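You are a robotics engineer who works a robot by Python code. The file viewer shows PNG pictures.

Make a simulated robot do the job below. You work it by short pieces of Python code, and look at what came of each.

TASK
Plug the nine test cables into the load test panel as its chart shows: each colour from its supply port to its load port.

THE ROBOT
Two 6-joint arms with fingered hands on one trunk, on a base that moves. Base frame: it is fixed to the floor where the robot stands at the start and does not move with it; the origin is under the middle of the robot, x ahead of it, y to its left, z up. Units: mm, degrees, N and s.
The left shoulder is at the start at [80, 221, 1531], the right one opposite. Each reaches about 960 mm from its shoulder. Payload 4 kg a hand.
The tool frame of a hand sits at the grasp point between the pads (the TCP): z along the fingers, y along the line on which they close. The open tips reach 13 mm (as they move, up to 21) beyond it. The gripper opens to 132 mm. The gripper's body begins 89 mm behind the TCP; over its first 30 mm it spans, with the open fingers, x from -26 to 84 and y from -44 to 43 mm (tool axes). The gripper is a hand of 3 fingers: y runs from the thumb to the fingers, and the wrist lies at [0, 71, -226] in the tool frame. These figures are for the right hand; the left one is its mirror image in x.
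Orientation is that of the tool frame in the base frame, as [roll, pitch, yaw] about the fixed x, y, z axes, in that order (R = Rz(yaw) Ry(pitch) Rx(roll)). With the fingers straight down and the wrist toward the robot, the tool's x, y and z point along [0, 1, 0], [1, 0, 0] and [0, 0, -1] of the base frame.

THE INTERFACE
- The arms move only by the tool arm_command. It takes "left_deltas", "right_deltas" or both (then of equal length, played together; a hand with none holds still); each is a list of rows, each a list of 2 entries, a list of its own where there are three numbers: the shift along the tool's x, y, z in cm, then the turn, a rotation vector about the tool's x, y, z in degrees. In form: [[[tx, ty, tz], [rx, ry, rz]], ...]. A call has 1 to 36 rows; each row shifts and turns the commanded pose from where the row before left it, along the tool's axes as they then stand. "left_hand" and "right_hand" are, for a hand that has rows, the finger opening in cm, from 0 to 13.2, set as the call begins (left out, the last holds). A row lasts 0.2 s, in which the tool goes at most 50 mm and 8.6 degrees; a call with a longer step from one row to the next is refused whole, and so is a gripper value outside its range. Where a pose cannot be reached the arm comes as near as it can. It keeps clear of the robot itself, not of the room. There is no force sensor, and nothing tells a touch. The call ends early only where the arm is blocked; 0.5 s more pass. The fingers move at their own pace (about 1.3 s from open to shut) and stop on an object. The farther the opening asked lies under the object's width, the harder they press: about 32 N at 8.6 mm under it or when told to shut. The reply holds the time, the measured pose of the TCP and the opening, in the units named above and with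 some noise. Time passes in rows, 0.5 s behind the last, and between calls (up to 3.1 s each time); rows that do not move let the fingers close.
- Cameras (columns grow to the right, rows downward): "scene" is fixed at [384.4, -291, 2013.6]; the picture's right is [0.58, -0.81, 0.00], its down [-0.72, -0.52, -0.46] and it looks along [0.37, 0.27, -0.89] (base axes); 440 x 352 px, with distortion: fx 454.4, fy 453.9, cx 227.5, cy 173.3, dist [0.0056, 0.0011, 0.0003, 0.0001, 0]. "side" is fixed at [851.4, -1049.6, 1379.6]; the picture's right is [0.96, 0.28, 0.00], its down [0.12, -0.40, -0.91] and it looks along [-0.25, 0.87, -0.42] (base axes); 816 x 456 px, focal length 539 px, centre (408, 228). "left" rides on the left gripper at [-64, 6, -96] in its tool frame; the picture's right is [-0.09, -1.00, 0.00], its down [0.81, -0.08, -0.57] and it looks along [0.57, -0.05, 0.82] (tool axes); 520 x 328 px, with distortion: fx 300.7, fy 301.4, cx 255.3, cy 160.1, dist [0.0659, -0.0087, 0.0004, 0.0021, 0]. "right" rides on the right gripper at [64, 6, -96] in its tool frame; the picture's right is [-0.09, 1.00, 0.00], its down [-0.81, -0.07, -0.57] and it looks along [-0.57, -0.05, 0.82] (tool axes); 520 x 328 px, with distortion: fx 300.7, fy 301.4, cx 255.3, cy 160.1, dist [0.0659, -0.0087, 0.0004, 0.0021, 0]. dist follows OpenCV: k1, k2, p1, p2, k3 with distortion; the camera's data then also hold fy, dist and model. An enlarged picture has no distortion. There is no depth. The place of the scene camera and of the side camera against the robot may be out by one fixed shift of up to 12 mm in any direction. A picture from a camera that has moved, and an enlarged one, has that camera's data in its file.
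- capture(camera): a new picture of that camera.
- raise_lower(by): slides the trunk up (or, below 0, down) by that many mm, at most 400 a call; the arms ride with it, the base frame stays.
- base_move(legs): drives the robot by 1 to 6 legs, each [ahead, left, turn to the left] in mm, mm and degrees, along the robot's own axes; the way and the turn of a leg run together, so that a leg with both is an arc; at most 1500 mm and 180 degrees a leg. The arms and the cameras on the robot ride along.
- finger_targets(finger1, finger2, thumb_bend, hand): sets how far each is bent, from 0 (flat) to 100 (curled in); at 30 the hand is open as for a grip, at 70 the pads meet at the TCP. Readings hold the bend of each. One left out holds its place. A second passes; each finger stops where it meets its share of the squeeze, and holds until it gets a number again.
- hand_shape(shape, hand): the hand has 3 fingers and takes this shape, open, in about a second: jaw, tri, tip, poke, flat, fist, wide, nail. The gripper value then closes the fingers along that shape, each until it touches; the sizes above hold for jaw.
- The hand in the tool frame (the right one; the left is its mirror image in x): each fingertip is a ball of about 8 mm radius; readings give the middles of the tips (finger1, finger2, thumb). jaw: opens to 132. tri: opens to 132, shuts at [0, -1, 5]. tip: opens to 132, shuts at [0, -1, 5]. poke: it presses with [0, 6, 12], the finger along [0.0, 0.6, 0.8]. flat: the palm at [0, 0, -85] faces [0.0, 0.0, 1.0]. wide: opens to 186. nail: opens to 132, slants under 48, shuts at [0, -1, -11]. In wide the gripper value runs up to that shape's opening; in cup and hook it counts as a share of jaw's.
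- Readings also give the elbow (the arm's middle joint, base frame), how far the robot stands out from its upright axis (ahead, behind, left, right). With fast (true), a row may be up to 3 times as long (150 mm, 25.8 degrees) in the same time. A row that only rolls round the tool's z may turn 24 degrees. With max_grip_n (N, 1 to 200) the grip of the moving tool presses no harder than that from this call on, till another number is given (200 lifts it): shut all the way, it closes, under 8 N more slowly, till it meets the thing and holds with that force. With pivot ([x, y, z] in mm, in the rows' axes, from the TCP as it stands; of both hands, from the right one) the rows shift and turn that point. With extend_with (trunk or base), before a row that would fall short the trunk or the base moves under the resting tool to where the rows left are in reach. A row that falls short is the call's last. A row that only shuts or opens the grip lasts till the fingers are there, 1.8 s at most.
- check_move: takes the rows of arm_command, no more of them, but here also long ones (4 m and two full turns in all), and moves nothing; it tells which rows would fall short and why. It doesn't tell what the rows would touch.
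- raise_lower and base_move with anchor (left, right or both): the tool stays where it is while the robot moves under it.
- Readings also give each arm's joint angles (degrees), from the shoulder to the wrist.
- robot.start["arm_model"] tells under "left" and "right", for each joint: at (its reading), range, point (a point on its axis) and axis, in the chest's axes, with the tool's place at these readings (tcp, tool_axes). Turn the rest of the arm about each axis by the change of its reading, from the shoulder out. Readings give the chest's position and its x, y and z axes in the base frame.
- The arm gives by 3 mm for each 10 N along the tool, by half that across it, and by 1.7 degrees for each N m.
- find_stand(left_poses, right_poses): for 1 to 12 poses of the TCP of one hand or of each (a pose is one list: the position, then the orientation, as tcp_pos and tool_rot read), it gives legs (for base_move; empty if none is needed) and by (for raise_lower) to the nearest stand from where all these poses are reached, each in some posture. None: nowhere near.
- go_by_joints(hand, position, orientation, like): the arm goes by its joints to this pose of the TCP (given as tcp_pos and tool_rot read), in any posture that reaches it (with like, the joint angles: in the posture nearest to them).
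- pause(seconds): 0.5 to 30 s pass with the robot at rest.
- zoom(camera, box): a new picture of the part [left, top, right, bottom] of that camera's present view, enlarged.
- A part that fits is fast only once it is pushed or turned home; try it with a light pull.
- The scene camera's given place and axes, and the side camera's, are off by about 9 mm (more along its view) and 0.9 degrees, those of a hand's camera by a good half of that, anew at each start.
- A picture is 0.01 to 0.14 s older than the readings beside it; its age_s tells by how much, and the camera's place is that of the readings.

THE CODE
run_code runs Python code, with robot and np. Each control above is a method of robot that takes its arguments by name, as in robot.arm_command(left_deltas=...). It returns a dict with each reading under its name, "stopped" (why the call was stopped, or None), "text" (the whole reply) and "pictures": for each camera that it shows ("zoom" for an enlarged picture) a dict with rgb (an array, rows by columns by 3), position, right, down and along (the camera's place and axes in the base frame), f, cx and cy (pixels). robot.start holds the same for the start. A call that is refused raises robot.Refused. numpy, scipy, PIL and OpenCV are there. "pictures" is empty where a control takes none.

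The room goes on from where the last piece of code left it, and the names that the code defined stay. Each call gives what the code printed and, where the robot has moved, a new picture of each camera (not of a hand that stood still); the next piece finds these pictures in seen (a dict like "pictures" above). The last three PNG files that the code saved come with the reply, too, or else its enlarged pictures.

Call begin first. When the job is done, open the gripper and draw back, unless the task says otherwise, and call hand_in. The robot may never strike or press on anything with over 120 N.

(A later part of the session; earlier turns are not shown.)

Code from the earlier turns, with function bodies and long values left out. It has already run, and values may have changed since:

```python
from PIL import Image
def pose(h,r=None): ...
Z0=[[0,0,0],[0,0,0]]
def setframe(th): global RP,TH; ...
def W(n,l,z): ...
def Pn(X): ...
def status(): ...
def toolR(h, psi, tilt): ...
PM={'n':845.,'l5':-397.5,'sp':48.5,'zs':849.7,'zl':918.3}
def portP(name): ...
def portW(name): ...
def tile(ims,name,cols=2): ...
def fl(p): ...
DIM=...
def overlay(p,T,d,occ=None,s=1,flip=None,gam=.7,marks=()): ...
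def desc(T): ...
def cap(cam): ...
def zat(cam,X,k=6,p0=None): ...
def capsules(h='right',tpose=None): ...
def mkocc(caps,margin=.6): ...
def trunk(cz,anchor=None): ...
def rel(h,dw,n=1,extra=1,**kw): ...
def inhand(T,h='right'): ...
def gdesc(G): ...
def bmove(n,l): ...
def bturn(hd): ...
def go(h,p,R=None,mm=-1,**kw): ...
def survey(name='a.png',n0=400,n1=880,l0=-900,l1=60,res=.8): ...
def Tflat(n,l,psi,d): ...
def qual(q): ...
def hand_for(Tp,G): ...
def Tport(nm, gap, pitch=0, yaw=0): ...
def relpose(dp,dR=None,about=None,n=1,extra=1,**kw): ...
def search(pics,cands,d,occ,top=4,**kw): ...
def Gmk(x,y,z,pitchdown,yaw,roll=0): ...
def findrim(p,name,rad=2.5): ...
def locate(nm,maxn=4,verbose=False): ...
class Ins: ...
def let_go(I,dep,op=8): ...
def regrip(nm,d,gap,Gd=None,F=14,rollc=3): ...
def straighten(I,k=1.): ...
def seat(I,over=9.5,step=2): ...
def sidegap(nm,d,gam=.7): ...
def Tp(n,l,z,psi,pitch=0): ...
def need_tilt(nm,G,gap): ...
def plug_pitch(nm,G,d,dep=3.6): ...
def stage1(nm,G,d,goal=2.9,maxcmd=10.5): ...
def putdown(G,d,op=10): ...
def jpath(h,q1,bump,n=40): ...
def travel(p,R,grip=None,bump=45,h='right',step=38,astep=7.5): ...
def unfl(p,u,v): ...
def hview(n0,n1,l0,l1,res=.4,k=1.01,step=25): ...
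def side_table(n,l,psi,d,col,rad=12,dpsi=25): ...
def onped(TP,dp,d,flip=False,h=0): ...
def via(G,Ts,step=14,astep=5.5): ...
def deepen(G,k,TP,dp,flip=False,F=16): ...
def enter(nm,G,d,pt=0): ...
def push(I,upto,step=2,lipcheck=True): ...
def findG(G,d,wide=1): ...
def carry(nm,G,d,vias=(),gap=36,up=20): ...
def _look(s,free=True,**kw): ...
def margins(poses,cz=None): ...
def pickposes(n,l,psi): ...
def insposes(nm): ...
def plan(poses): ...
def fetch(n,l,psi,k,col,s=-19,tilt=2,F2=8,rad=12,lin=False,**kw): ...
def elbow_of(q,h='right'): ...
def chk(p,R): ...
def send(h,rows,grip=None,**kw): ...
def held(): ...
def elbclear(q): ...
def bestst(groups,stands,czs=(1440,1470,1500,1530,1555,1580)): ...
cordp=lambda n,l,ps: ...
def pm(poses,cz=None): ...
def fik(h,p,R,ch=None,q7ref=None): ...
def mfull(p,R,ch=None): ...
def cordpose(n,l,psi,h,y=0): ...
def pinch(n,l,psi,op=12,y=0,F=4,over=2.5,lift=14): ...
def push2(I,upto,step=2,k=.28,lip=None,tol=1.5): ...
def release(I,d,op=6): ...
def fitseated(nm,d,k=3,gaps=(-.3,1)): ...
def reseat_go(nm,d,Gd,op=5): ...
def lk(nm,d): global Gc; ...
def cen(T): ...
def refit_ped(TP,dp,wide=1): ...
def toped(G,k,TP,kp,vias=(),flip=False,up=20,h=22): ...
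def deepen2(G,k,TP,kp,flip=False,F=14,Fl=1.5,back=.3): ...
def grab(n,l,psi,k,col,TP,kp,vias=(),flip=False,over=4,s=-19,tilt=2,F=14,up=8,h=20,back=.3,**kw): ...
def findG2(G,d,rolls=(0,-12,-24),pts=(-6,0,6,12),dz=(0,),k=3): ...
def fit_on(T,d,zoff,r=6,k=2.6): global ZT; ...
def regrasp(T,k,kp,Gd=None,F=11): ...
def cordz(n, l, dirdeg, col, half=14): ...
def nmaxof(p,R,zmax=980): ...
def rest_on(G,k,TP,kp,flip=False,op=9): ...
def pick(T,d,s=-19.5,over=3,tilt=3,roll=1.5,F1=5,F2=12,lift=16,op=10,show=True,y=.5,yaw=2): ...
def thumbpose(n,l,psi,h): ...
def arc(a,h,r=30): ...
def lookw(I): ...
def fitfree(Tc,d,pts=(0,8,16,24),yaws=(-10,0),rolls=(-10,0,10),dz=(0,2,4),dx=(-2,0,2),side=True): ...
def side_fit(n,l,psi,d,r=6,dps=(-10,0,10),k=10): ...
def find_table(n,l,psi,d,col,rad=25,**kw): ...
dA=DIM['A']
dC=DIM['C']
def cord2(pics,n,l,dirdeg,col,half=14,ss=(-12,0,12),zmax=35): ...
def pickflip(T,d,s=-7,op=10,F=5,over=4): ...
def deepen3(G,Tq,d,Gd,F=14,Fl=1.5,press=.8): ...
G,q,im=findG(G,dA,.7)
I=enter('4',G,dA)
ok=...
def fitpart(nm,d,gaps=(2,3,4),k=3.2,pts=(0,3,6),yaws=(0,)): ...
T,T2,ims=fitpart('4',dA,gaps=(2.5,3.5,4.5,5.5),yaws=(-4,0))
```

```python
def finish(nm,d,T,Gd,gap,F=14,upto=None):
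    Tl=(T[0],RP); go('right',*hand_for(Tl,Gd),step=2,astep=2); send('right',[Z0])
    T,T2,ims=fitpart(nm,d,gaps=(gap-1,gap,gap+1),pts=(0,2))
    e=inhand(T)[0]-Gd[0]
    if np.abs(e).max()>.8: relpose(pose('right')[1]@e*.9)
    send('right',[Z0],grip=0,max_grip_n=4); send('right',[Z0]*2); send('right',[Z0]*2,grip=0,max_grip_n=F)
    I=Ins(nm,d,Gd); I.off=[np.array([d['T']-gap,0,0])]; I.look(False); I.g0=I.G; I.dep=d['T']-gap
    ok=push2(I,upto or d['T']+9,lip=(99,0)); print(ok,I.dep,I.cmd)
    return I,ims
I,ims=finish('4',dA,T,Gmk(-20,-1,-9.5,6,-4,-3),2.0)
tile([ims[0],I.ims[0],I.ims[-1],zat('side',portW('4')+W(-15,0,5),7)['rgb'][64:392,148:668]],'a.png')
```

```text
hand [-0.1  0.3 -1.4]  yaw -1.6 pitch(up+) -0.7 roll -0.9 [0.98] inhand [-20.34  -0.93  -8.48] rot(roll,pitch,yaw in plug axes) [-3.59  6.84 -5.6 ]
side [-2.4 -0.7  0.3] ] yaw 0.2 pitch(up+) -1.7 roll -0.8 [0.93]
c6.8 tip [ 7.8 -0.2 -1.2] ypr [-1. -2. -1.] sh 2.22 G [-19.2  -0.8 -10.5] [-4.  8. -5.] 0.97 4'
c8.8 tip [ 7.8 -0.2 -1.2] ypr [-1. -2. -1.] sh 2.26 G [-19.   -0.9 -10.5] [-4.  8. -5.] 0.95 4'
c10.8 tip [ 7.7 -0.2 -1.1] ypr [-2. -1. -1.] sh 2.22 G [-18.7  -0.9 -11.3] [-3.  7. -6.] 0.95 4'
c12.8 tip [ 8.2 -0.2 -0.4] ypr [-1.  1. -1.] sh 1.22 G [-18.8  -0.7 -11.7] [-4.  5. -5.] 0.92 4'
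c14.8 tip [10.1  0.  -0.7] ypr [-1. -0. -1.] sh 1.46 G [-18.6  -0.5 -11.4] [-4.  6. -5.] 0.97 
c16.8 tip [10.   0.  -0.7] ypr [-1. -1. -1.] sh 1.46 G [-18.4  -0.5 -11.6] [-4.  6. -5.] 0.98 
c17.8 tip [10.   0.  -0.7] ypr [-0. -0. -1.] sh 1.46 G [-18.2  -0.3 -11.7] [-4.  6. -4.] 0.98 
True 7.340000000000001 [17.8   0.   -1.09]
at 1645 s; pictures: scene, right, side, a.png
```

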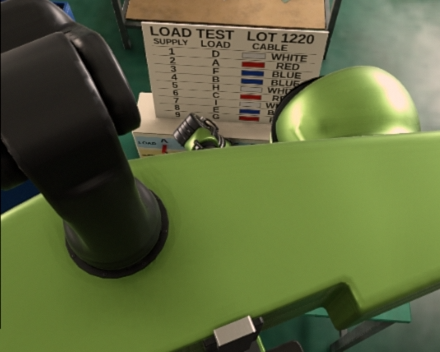

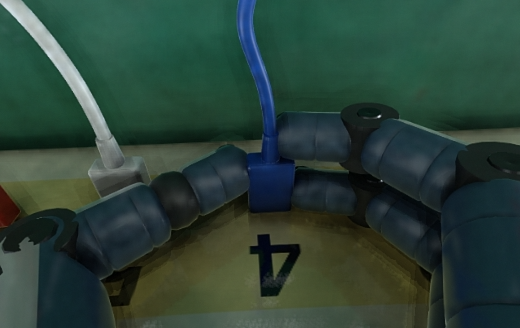

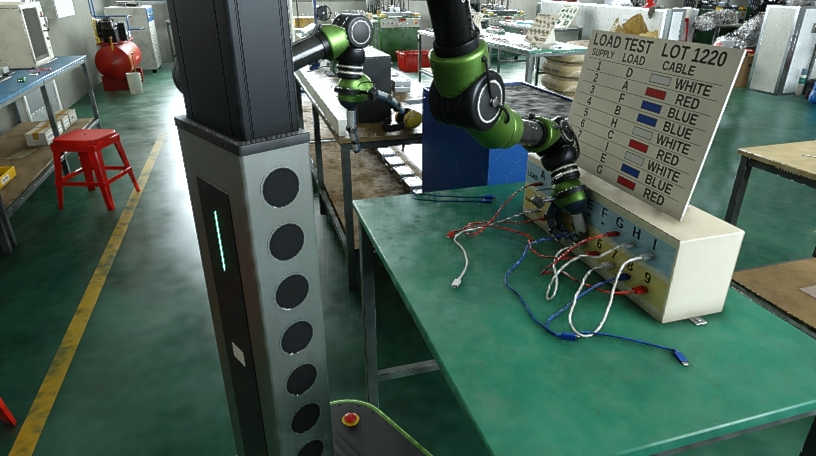

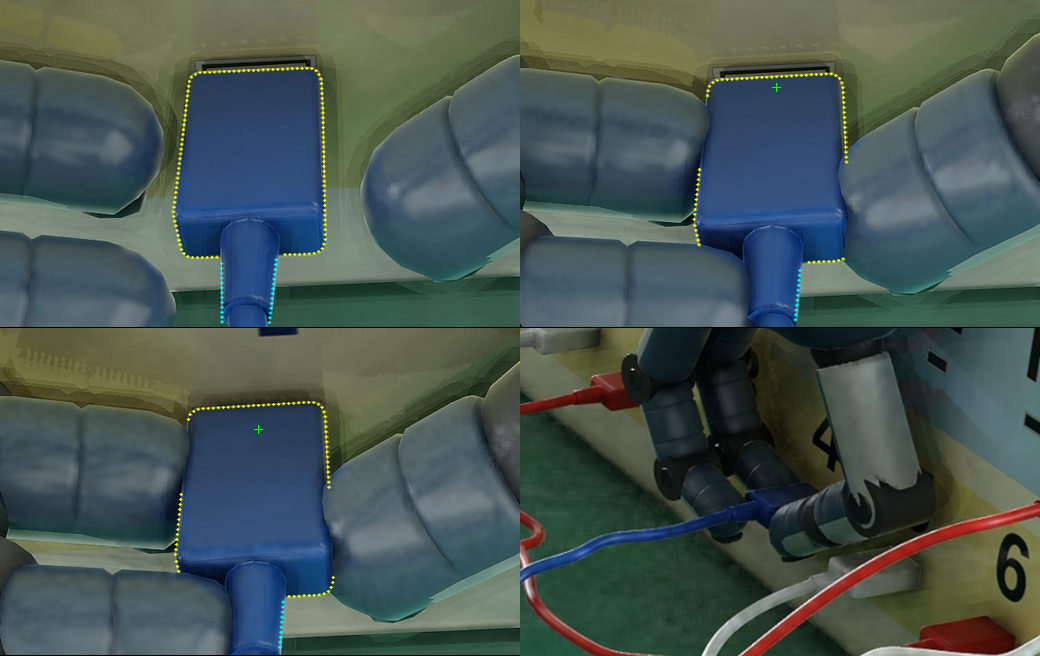

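```python
release(I,dA)
relpose(W(-70,0,70),n=5)
ims=[]
for nm,k in (('4','A'),('5','A'),('6','A'),('2','A')):
    g,im=sidegap(nm,DIM[k]); ims.append(im)
tile(ims[:4],'b.png'); survey('a.png',l1=100)
```

```text
4 side gap -0.57 dz -0.02  yaw -0.1 pitch(up+) -0.6 roll -1.3 [1.0]
5 side gap -0.45 dz -0.39 97] yaw 0.5 pitch(up+) 2.7 roll 0.4 [0.91]
6 side gap -0.54 dz -0.46 9] yaw 0.5 pitch(up+) 0.8 roll -0.6 [0.71]
2 side gap -0.13 dz -0.27 ] yaw -0.3 pitch(up+) 2.1 roll -1.6 [0.98]
at 1654 s; pictures: scene, right, side, b.png, a.png
```

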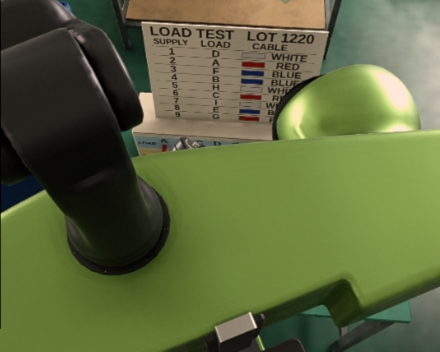

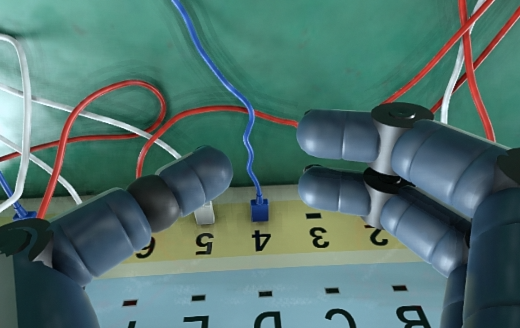

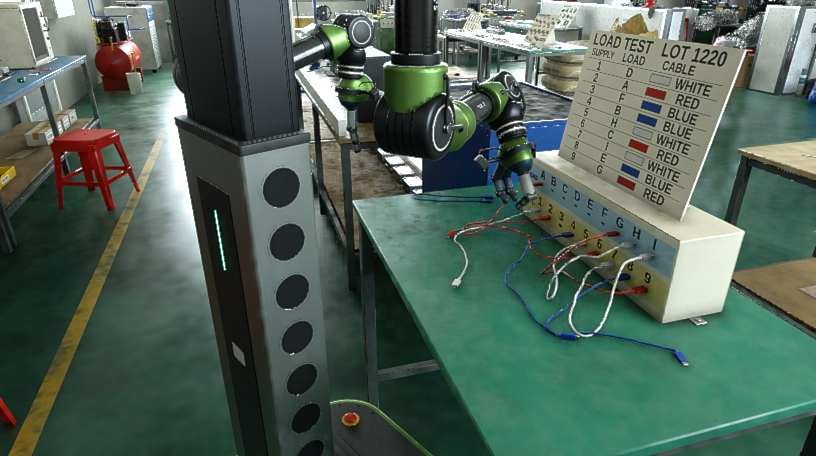

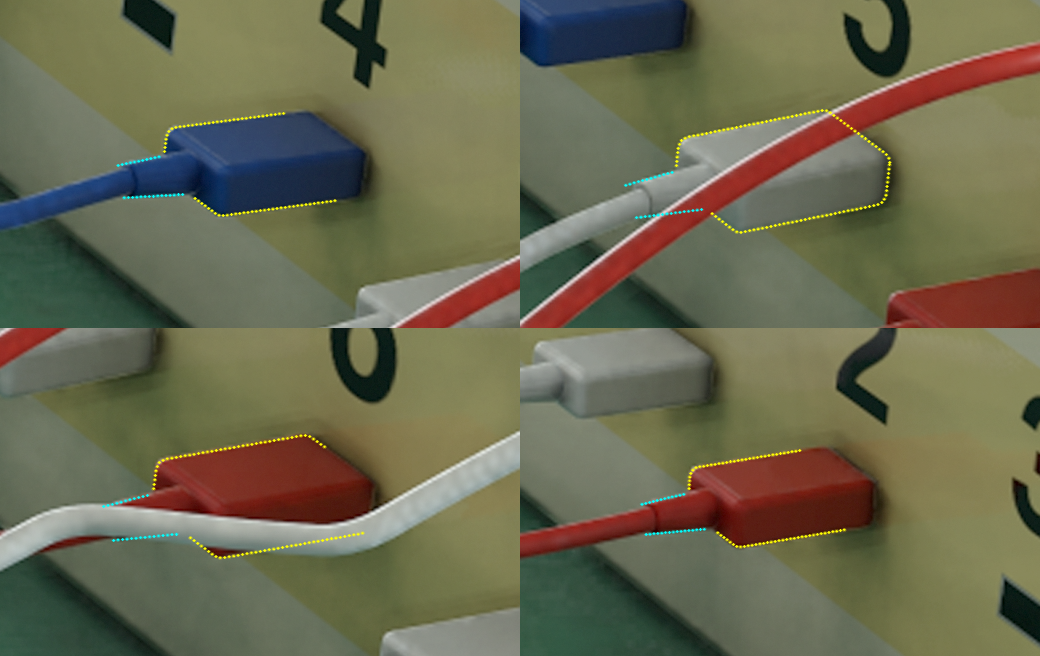

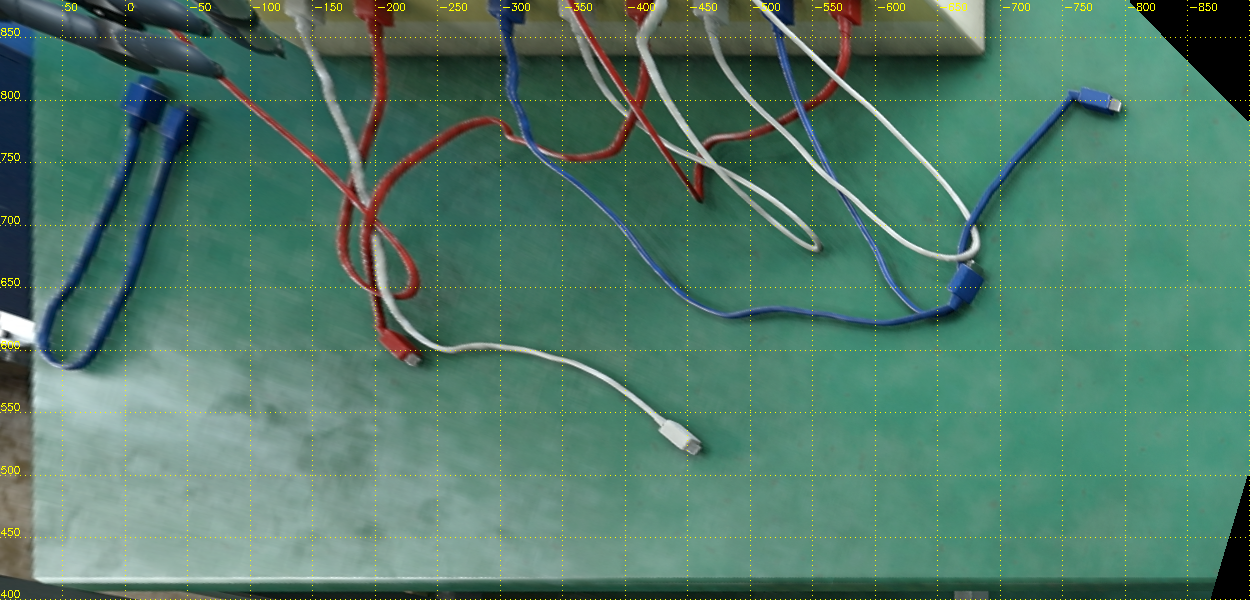

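```python
TA,ia=side_fit(797,-18,-25,dA,r=8,k=14); TP,ip=side_fit(778,-44,-28,dC,r=8,k=14)
tile([ia,ip],'a.png')
groups={'B1A':[pickposes(795,-16,-25)],'B1C':[pickposes(775,-42,-25)],'S3':[insposes('3')],'mid':[[(W(690,-150,950),toolR('right',-10,4)),(W(690,-300,930),toolR('right',0,4))]],'R2C':[pickposes(603,-215,-120),pickposes(603,-215,60)]}
bestst(groups,[(248,-334,34),(248,-334,50),(248,-334,65),(248,-334,80),(270,-325,55),(120,-150,20),(120,-150,40),(120,-50,20),(120,50,10)])
status()
```

```text
pos [807.49 -22.74 804.09] yaw -20.1 pitch(up+) -0.1 roll -0.4 [0.84]
pos [789.33 -51.03 803.35] yaw -23.6 pitch(up+) -0.0 roll 0.2 [0.97]
(248, -334, 34) B1A -33@1440/0 | B1C -19@1440/0 | S3 18@1555/0 | mid -7@1580/0 | R2C 26@1530/1
(248, -334, 50) B1A -6@1440/0 | B1C -3@1470/0 | S3 21@1555/0 | mid -10@1580/0 | R2C 28@1555/1
(248, -334, 65) B1A 0@1500/0 | B1C 1@1530/0 | S3 5@1580/0 | mid -15@1580/0 | R2C 31@1555/1
(248, -334, 80) B1A 2@1530/0 | B1C 4@1555/0 | S3 -8@1580/0 | mid -55@1580/0 | R2C -14@1580/1
(270, -325, 55) B1A -4@1470/0 | B1C -2@1500/0 | S3 10@1580/0 | mid -11@1580/0 | R2C 27@1580/1
(120, -150, 20) B1A -41@1440/0 | B1C -28@1440/0 | S3 17@1440/0 | mid 5@1580/0 | R2C 26@1440/1
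(120, -150, 40) B1A -9@1440/0 | B1C -1@1440/0 | S3 25@1440/0 | mid 4@1580/0 | R2C 7@1580/0
(120, -50, 20) B1A -20@1440/0 | B1C -8@1440/0 | S3 17@1440/0 | mid 9@1580/0 | R2C 17@1580/1
(120, 50, 10) B1A -20@1440/0 | B1C -9@1440/0 | S3 9@1440/0 | mid 16@1580/0 | R2C 18@1555/1
left [ 465.14  -62.12 1041.1 ] [147.7, -0.2, 142.2] w 131.8 q [-4.9, -29.2, 0.0, 136.7, -0.2, -115.2, -0.2]
right [ 682.26 -382.96  932.3 ] [177.3, 6.1, -143.9] w 23.0 q [-18.2, -8.7, 0.0, 103.0, -34.3, -112.2, -56.6]
base [414.8, -190.0, 57.1] chest [417.3, -189.3, 1548.4] t 1653.8
at 1654 s; pictures: a.png
```

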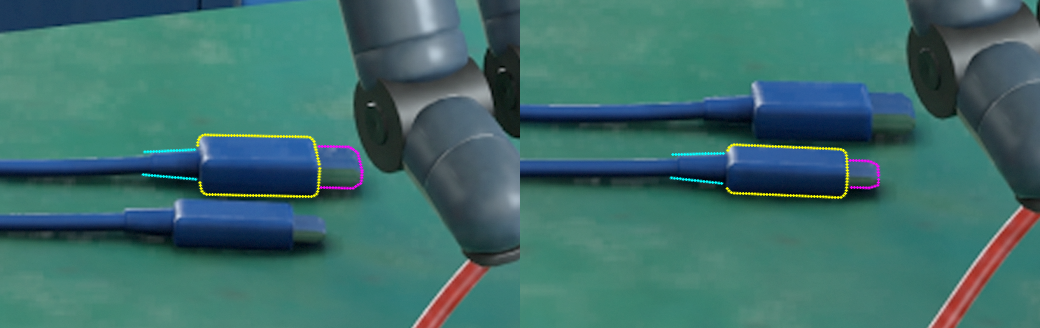

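```python
def cp(n,l,psi): return [cordpose(n,l,psi,h) for h in (-2,35)]
groups={'apex90':[cp(588,42,90)],'apex60':[cp(598,60,50)],'C610':[cp(612,14,-32)],'C660':[cp(660,-5,-15)],'end':[cp(470,-60,90)],'end2':[cp(470,-200,90)],'A650':[pickposes(650,-30,-5)],'A600':[pickposes(600,-70,45)]}
bestst(groups,[(250,-382,25),(248,-334,34),(248,-334,50),(248,-334,65),(120,-150,30),(120,-100,20)])
```

```text
(250, -382, 25) apex90 -10@1440/0 | apex60 -38@1440/0 | C610 -40@1440/0 | C660 -39@1440/0 | end -17@1580/0 | end2 20@1440/0 | A650 -26@1440/0 | A600 8@1440/0
(248, -334, 34) apex90 11@1470/0 | apex60 -4@1440/0 | C610 -7@1440/0 | C660 -7@1440/0 | end -16@1440/0 | end2 29@1530/0 | A650 -1@1470/0 | A600 3@1555/0
(248, -334, 50) apex90 11@1530/0 | apex60 10@1470/0 | C610 0@1500/0 | C660 0@1500/0 | end 14@1440/0 | end2 27@1555/0 | A650 2@1530/0 | A600 9@1580/0
(248, -334, 65) apex90 16@1530/0 | apex60 12@1500/0 | C610 4@1555/0 | C660 4@1555/0 | end 24@1555/0 | end2 26@1580/0 | A650 4@1580/0 | A600 18@1580/0
(120, -150, 30) apex90 11@1555/0 | apex60 18@1470/0 | C610 0@1500/0 | C660 2@1500/0 | end 37@1470/0 | end2 26@1530/0 | A650 4@1500/0 | A600 18@1440/0
(120, -100, 20) apex90 7@1580/0 | apex60 13@1500/0 | C610 0@1500/0 | C660 2@1470/0 | end 37@1470/0 | end2 25@1470/0 | A650 7@1500/0 | A600 15@1440/0
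at 1654 s; pictures: none, as the robot has not moved
```

```python
go('right',W(600,-400,940),toolR('right',30,2),step=25)
bturn(38); bmove(248,-336); bturn(57); trunk(1530); status()
```

```text
base [ 249.8  -383.62   38.4 ]
base [ 248.74 -335.2    38.  ]
base [ 251.94 -335.56   56.6 ]
left [ 263.51   50.44 1022.1 ] [147.6, -0.2, 174.1] w 131.8 q [-4.8, -29.2, 0.0, 136.7, -0.2, -115.1, -0.3]
right [ 557.01 -166.77  922.5 ] [-179.9, 2.0, -86.1] w 22.9 q [-30.5, -20.4, 0.0, 113.7, -38.4, -107.4, -70.7]
base [392.0, -149.8, 88.8] chest [389.3, -148.7, 1529.5] t 1661.1
at 1661 s; pictures: scene, right, left, side
```

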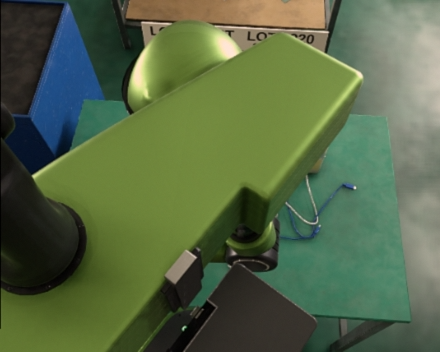

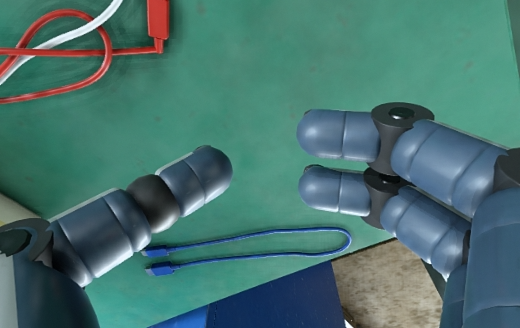

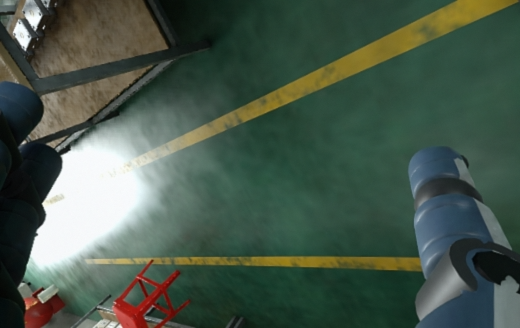

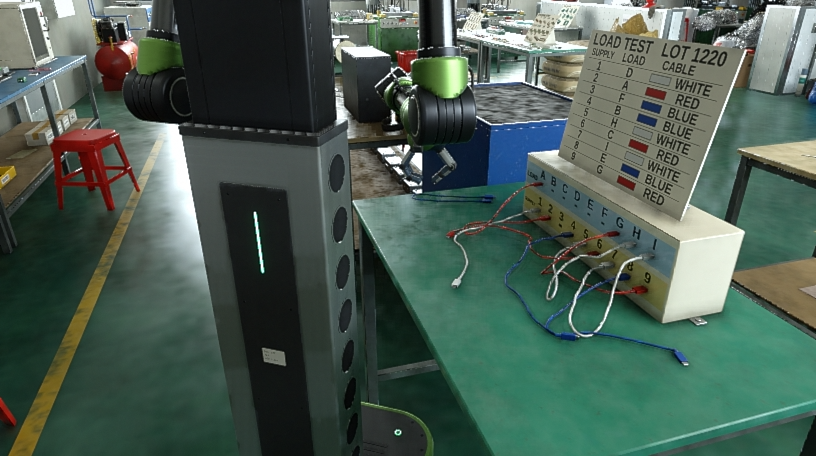

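```python
go('right',*cordpose(590,30,78,50),step=22); send('right',[Z0])
Image.fromarray(hview(540,660,-20,90,.15,k=1.3,step=10)).save('a.png')
```

```text
at 1664 s; pictures: scene, right, side, a.png
```

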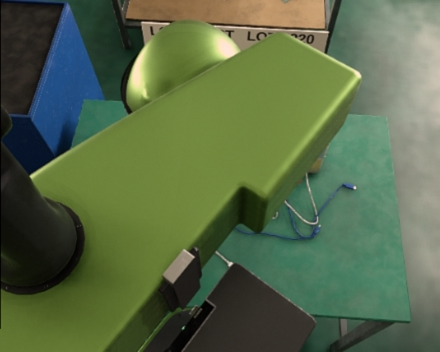

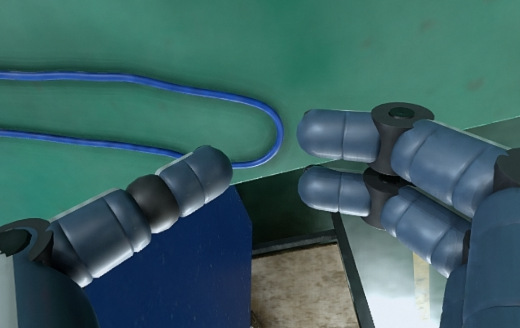

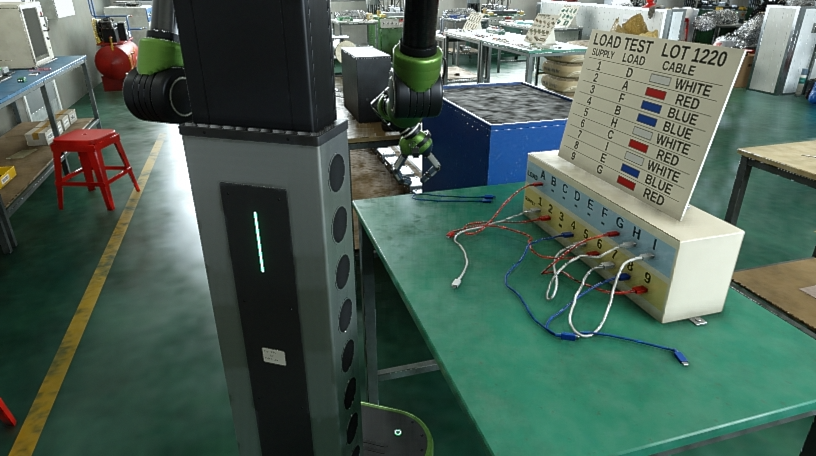

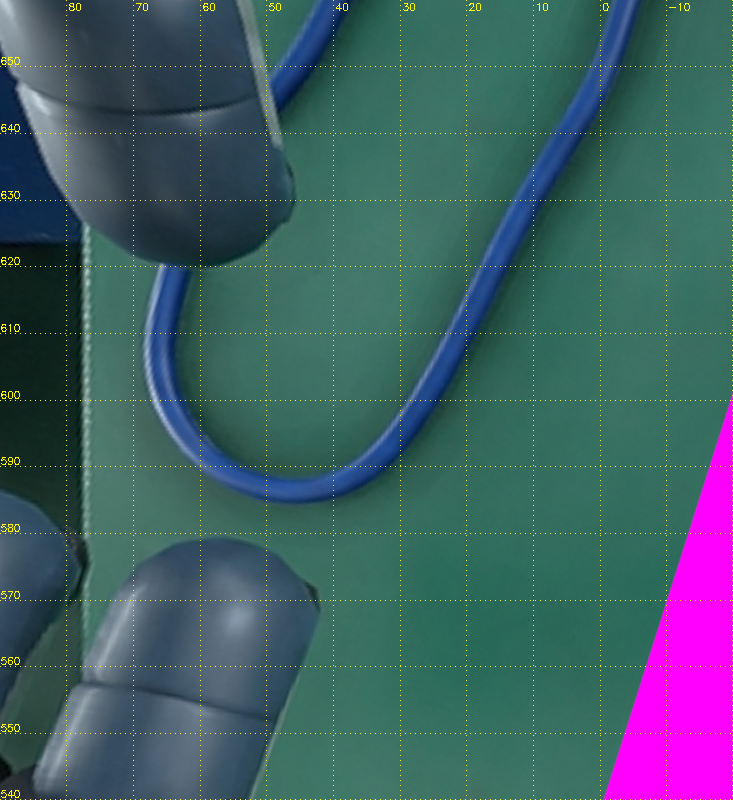

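```python
ims=pinch(588,49,78,op=12,F=3,over=2.5,lift=8)
tile(ims,'a.png')
```

```text
w 0.1 tips [[11.7, 5.5, -11.5], [-12.3, 5.5, -10.3], [-0.8, -6.4, -13.2]]
w 0.1 tips [[11.7, 5.5, -11.5], [-12.3, 5.5, -10.3], [-0.8, -6.4, -13.2]]
at 1671 s; pictures: scene, right, side, a.png
```

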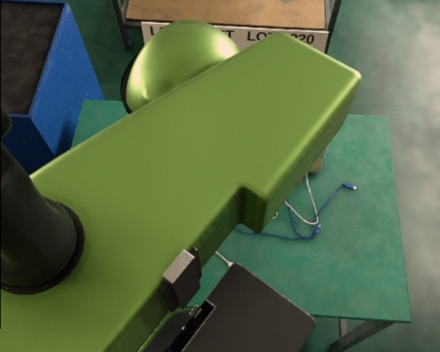

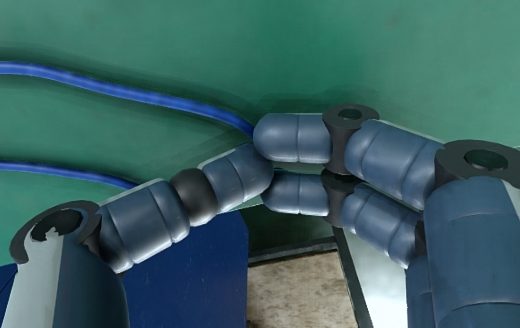

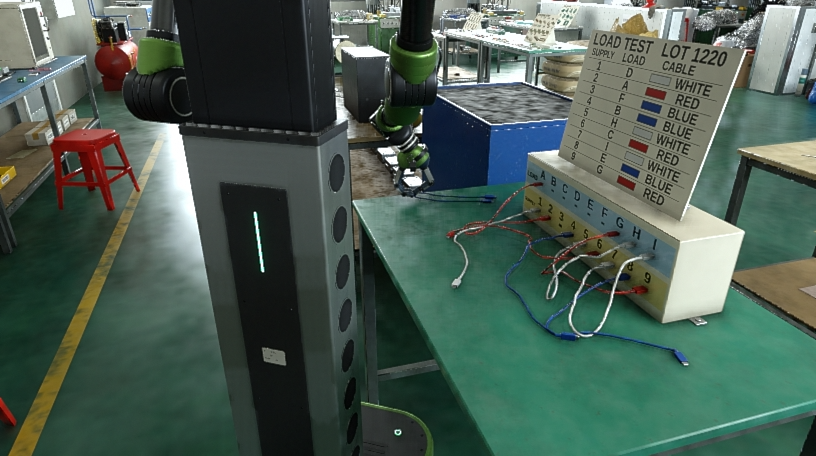

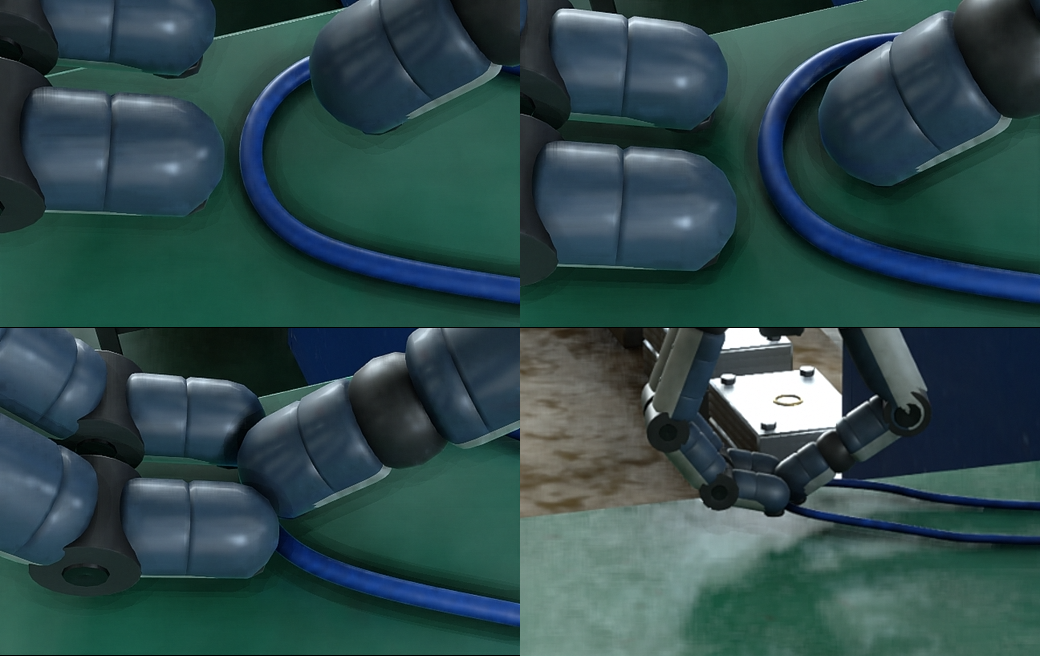

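```python
ims=[]
for a in ((520,35,82,5),(475,-20,92,5),(462,-90,102,5)):
    go('right',*cordpose(*a),step=10); send('right',[Z0])
survey('a.png',420,880,-330,110,.45)
```

```text
Traceback (most recent call last):
  File "code301", line 3, in <module>
    go('right',*cordpose(*a),step=10); send('right',[Z0])
    ~~^^^^^^^^^^^^^^^^^^^^^^^^^^^^^^^
  File "code33", line 12, in go
    if m<mm: raise RuntimeError('UNREACHABLE margin %.1f q %s'%(m,q.round()))
             ^^^^^^^^^^^^^^^^^^^^^^^^^^^^^^^^^^^^^^^^^^^^^^^^^^^^^^^^^^^^^^^^
RuntimeError: UNREACHABLE margin -2.5 q [-44.   2.   0.  72. -40. -83. -72.]
at 1673 s; pictures: scene, right, side
```

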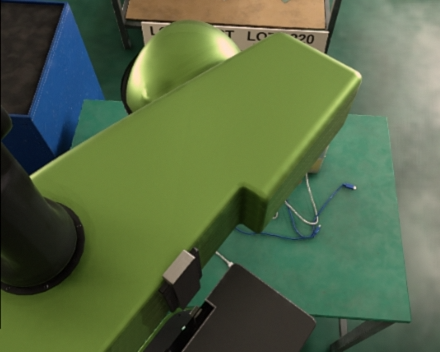

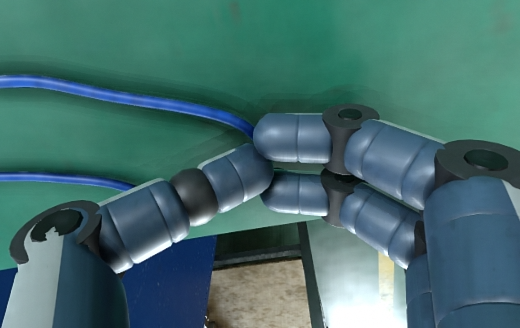

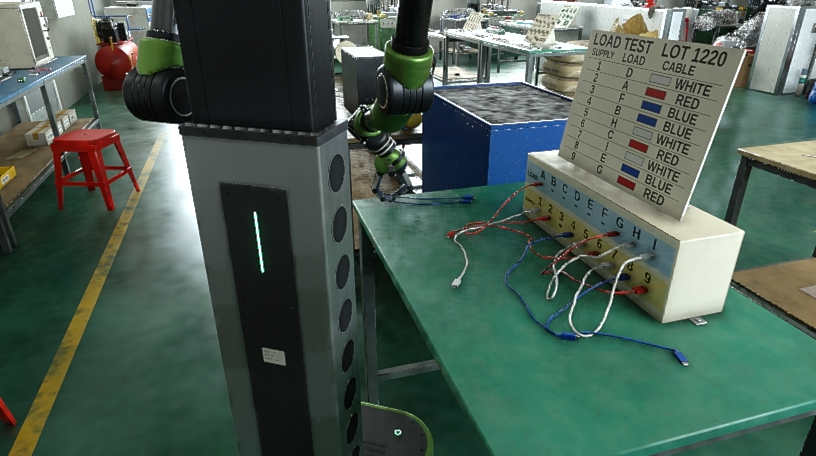

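```python
print(pm([pose('right')]))
for cz in (1480,1530,1570):
    print(cz,pm([cordpose(*a) for a in ((520,35,82,5),(505,15,85,5),(490,-20,90,5),(475,-20,92,5),(475,-60,95,5),(462,-90,102,5),(462,-160,105,5),(470,-220,105,5))],cz))
print(chk(*cordpose(485,-30,92,5)))
```

```text
[4]
1480 [1, 0, 8, 7, 26, 28, 28, 28]
1530 [4, -1, 3, 1, 20, 30, 34, 32]
1570 [10, 1, -3, -5, 11, 25, 29, 32]
every row is in reach
right fingertips at the last pose, as now bent (base frame): [[431.0, 220.0, 813.0], [417.0, 239.0, 814.0], [433.0, 236.0, 815.0]]
at 1673 s; pictures: scene, side
```

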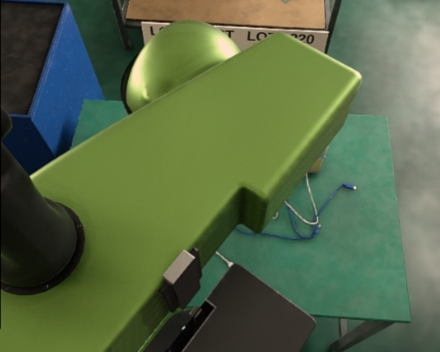

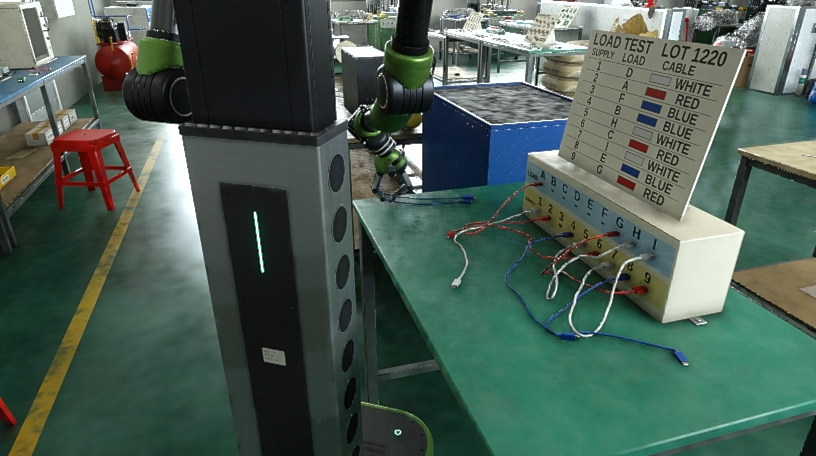

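```python
for a in ((485,-30,92,5),(462,-100,104,5),(462,-170,112,5)):
    go('right',*cordpose(*a),step=10,mm=-8); send('right',[Z0])
survey('a.png',420,880,-330,110,.45)
```

```text
at 1680 s; pictures: scene, right, side, a.png
```

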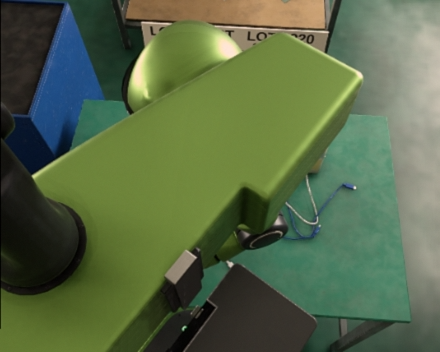

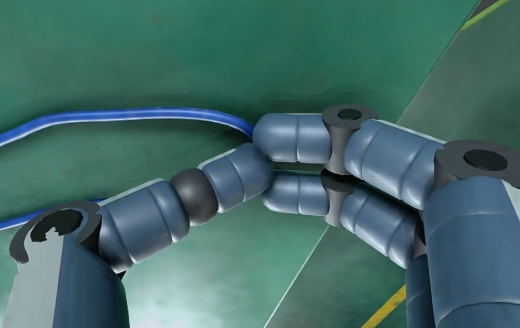

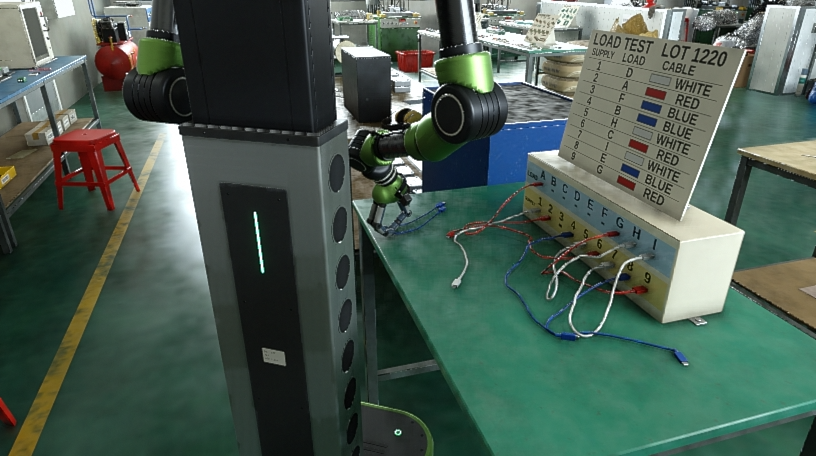

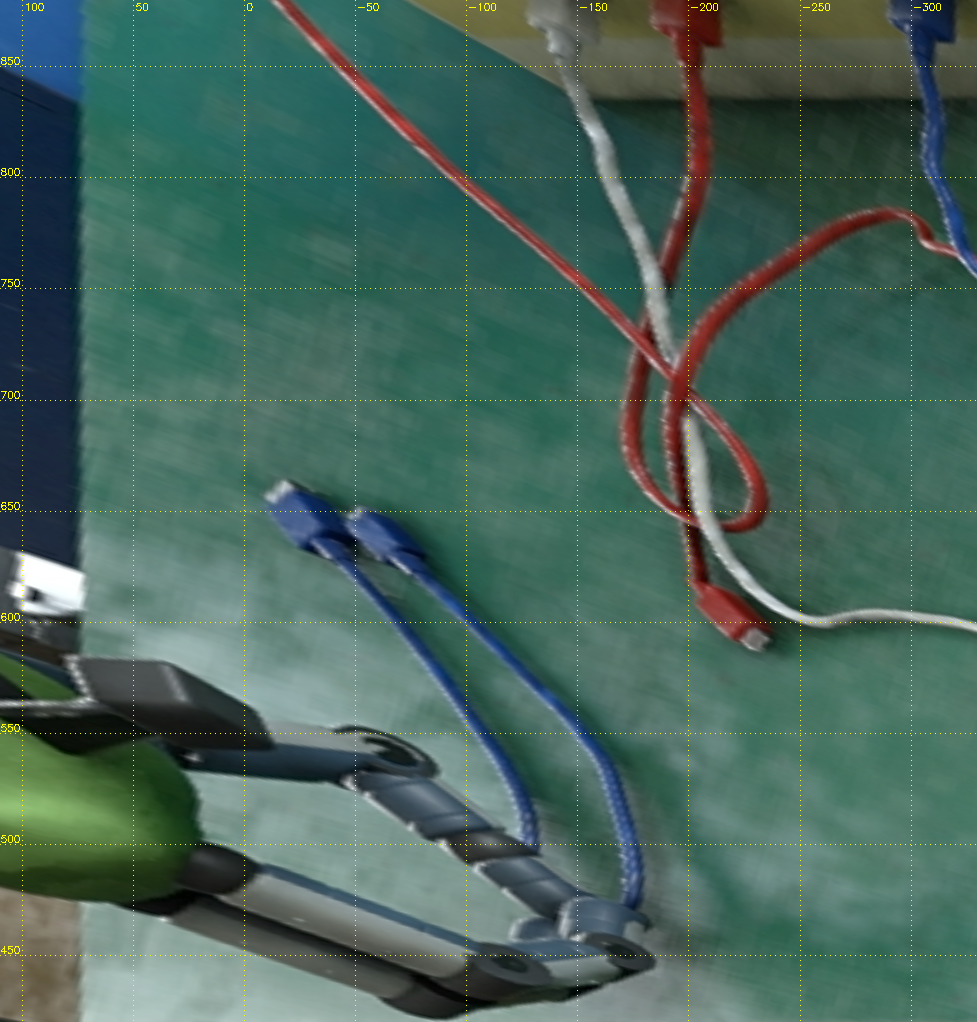

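```python
for a in ((465,-195,85,5),(470,-225,55,5)):
    go('right',*cordpose(*a),step=8,astep=5,mm=-8); send('right',[Z0])
survey('a.png',420,880,-330,110,.45)
```

```text
at 1685 s; pictures: scene, right, side, a.png
```

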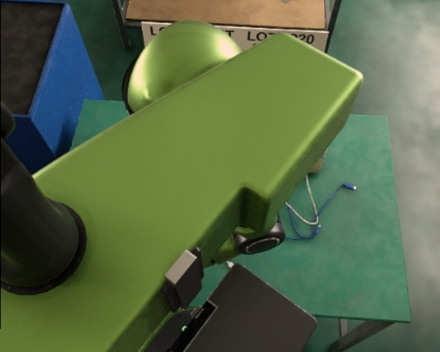

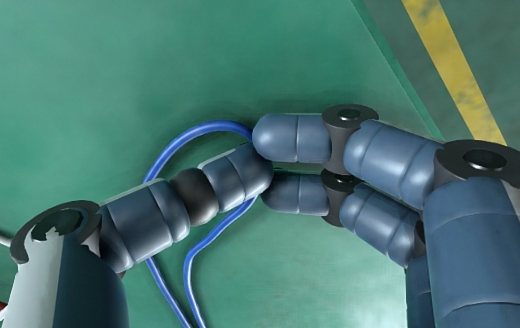

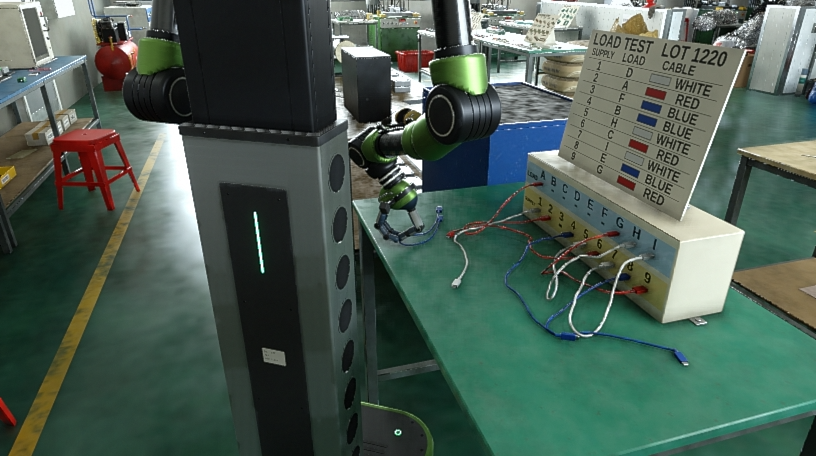

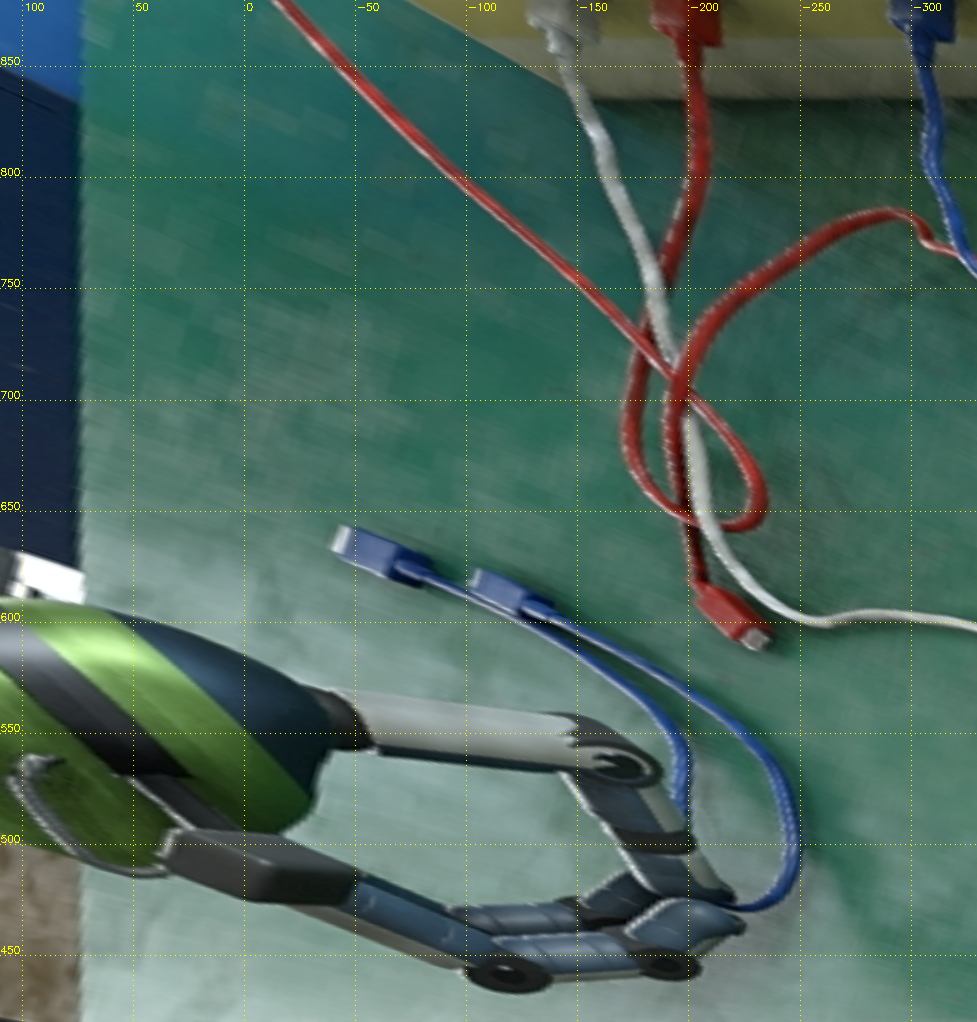

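```python
rel('right',[0,0,-4],n=1); send('right',[Z0]*3,grip=16,max_grip_n=200); rel('right',[0,0,40],n=5)
trunk(1570)
go('right',W(590,-120,880),toolR('right',65,2),step=20,grip=30); send('right',[Z0])
Image.fromarray(hview(560,700,-160,-10,.17,k=1.01,step=10)).save('a.png')
print(pm(pickposes(630,-58,69)),pm(pickposes(612,-117,69)))
```

```text
[16, 16] [23, 29]
at 1692 s; pictures: scene, right, left, side, a.png
```

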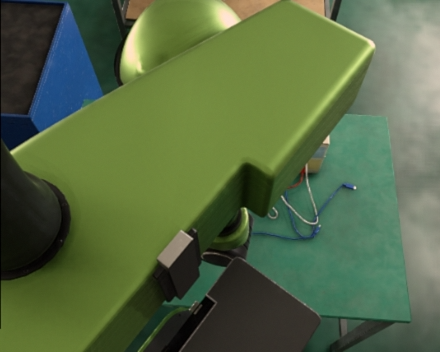

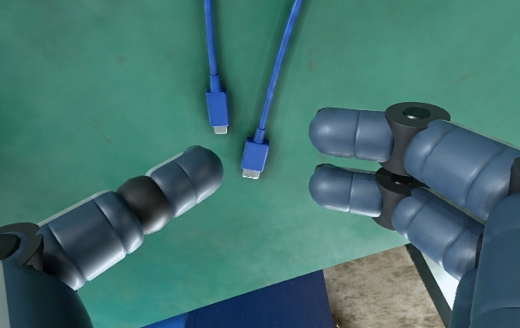

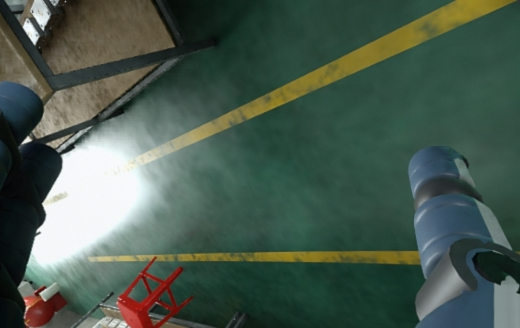

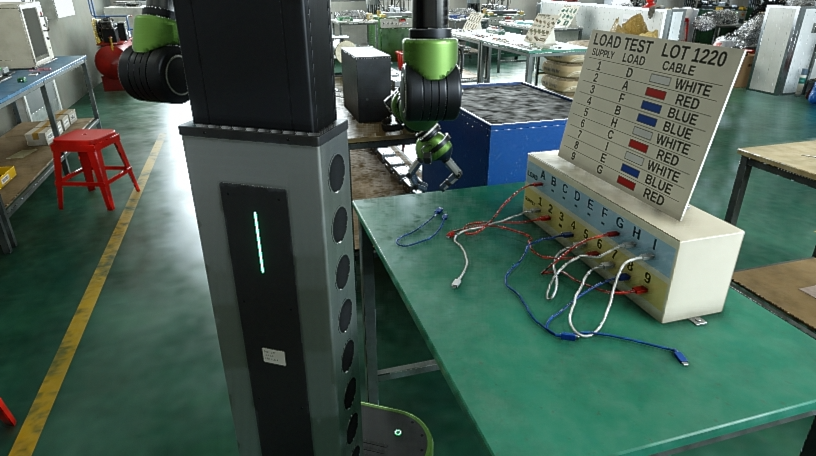

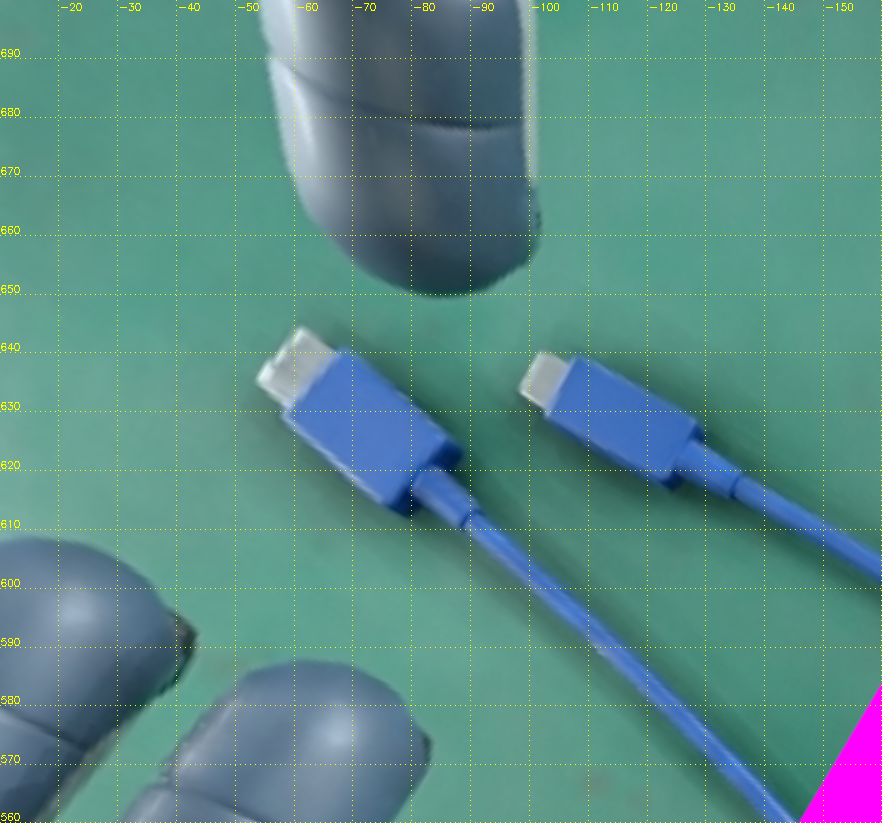

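```python
TP,q,ip=fit_on(Tflat(634,-105.5,61,dC),dC,0,r=4.5)
T,G,ims=fetch(626,-73,50,'A','b',s=-19,tilt=3,F2=0,over=4,lin=True,op=7)
ims=ims[-1:]
if held():
    Tq=onped(TP,dC,dA,False,h=12)
    via(G,[(Tq[0]+Tq[1]@[-14,0,0],Tq[1]),Tq],step=8); send('right',[Z0])
    G,q,i1=findG(G,dA,.7); TP2,ip2=refit_ped(TP,dC); ims+=[i1,ip2,fl(cap('right'))]
tile(ims,'a.png')
```

```text
on ped pos [ 633.43 -105.87  803.34] yaw 61.2 pitch(up+) -0.2 roll -0.0 [0.91] inhand [-28.62 -31.11  78.42] rot(roll,pitch,yaw in plug axes) [ 0.24  2.12 -3.67]
on ped pos [632.5  -64.35 804.11] yaw 48.7 pitch(up+) -0.4 roll -0.0 [0.97] inhand [-23.49  -1.64  35.8 ] rot(roll,pitch,yaw in plug axes) [-0.22  0.22 -3.23]
down [621.  -77.9 797.8] inhand [-18.69  -1.4   -5.13] rot(roll,pitch,yaw in plug axes) [ 1.59  3.79 -1.94] [0.98]
w 13.6 tips [[11.7, 10.7, -11.8], [-11.6, 13.8, -11.0], [-0.2, -16.1, -14.1]]
inhand [-19.    -2.9   -4.79] rot(roll,pitch,yaw in plug axes) [ 2.16  3.44 -6.75] [0.96] w 12.2 tips [[11.7, 10.7, -11.8], [-11.6, 13.8, -11.0], [0.2, -16.1, -12.4]]
HELD
inhand [-19.51  -3.13  -4.7 ] rot(roll,pitch,yaw in plug axes) [ 0.57  0.19 -6.43] [0.89] w 12.2 tips [[11.0, 9.4, -11.6], [-11.6, 13.8, -11.0], [0.2, -16.1, -12.4]]
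ped pos [ 627.87 -114.33  803.35] yaw 51.7 pitch(up+) -0.1 roll -0.0 moved [-10.1   0.8  -0. ] [0.76] (37, 49)
at 1704 s; pictures: scene, right, side, a.png
```

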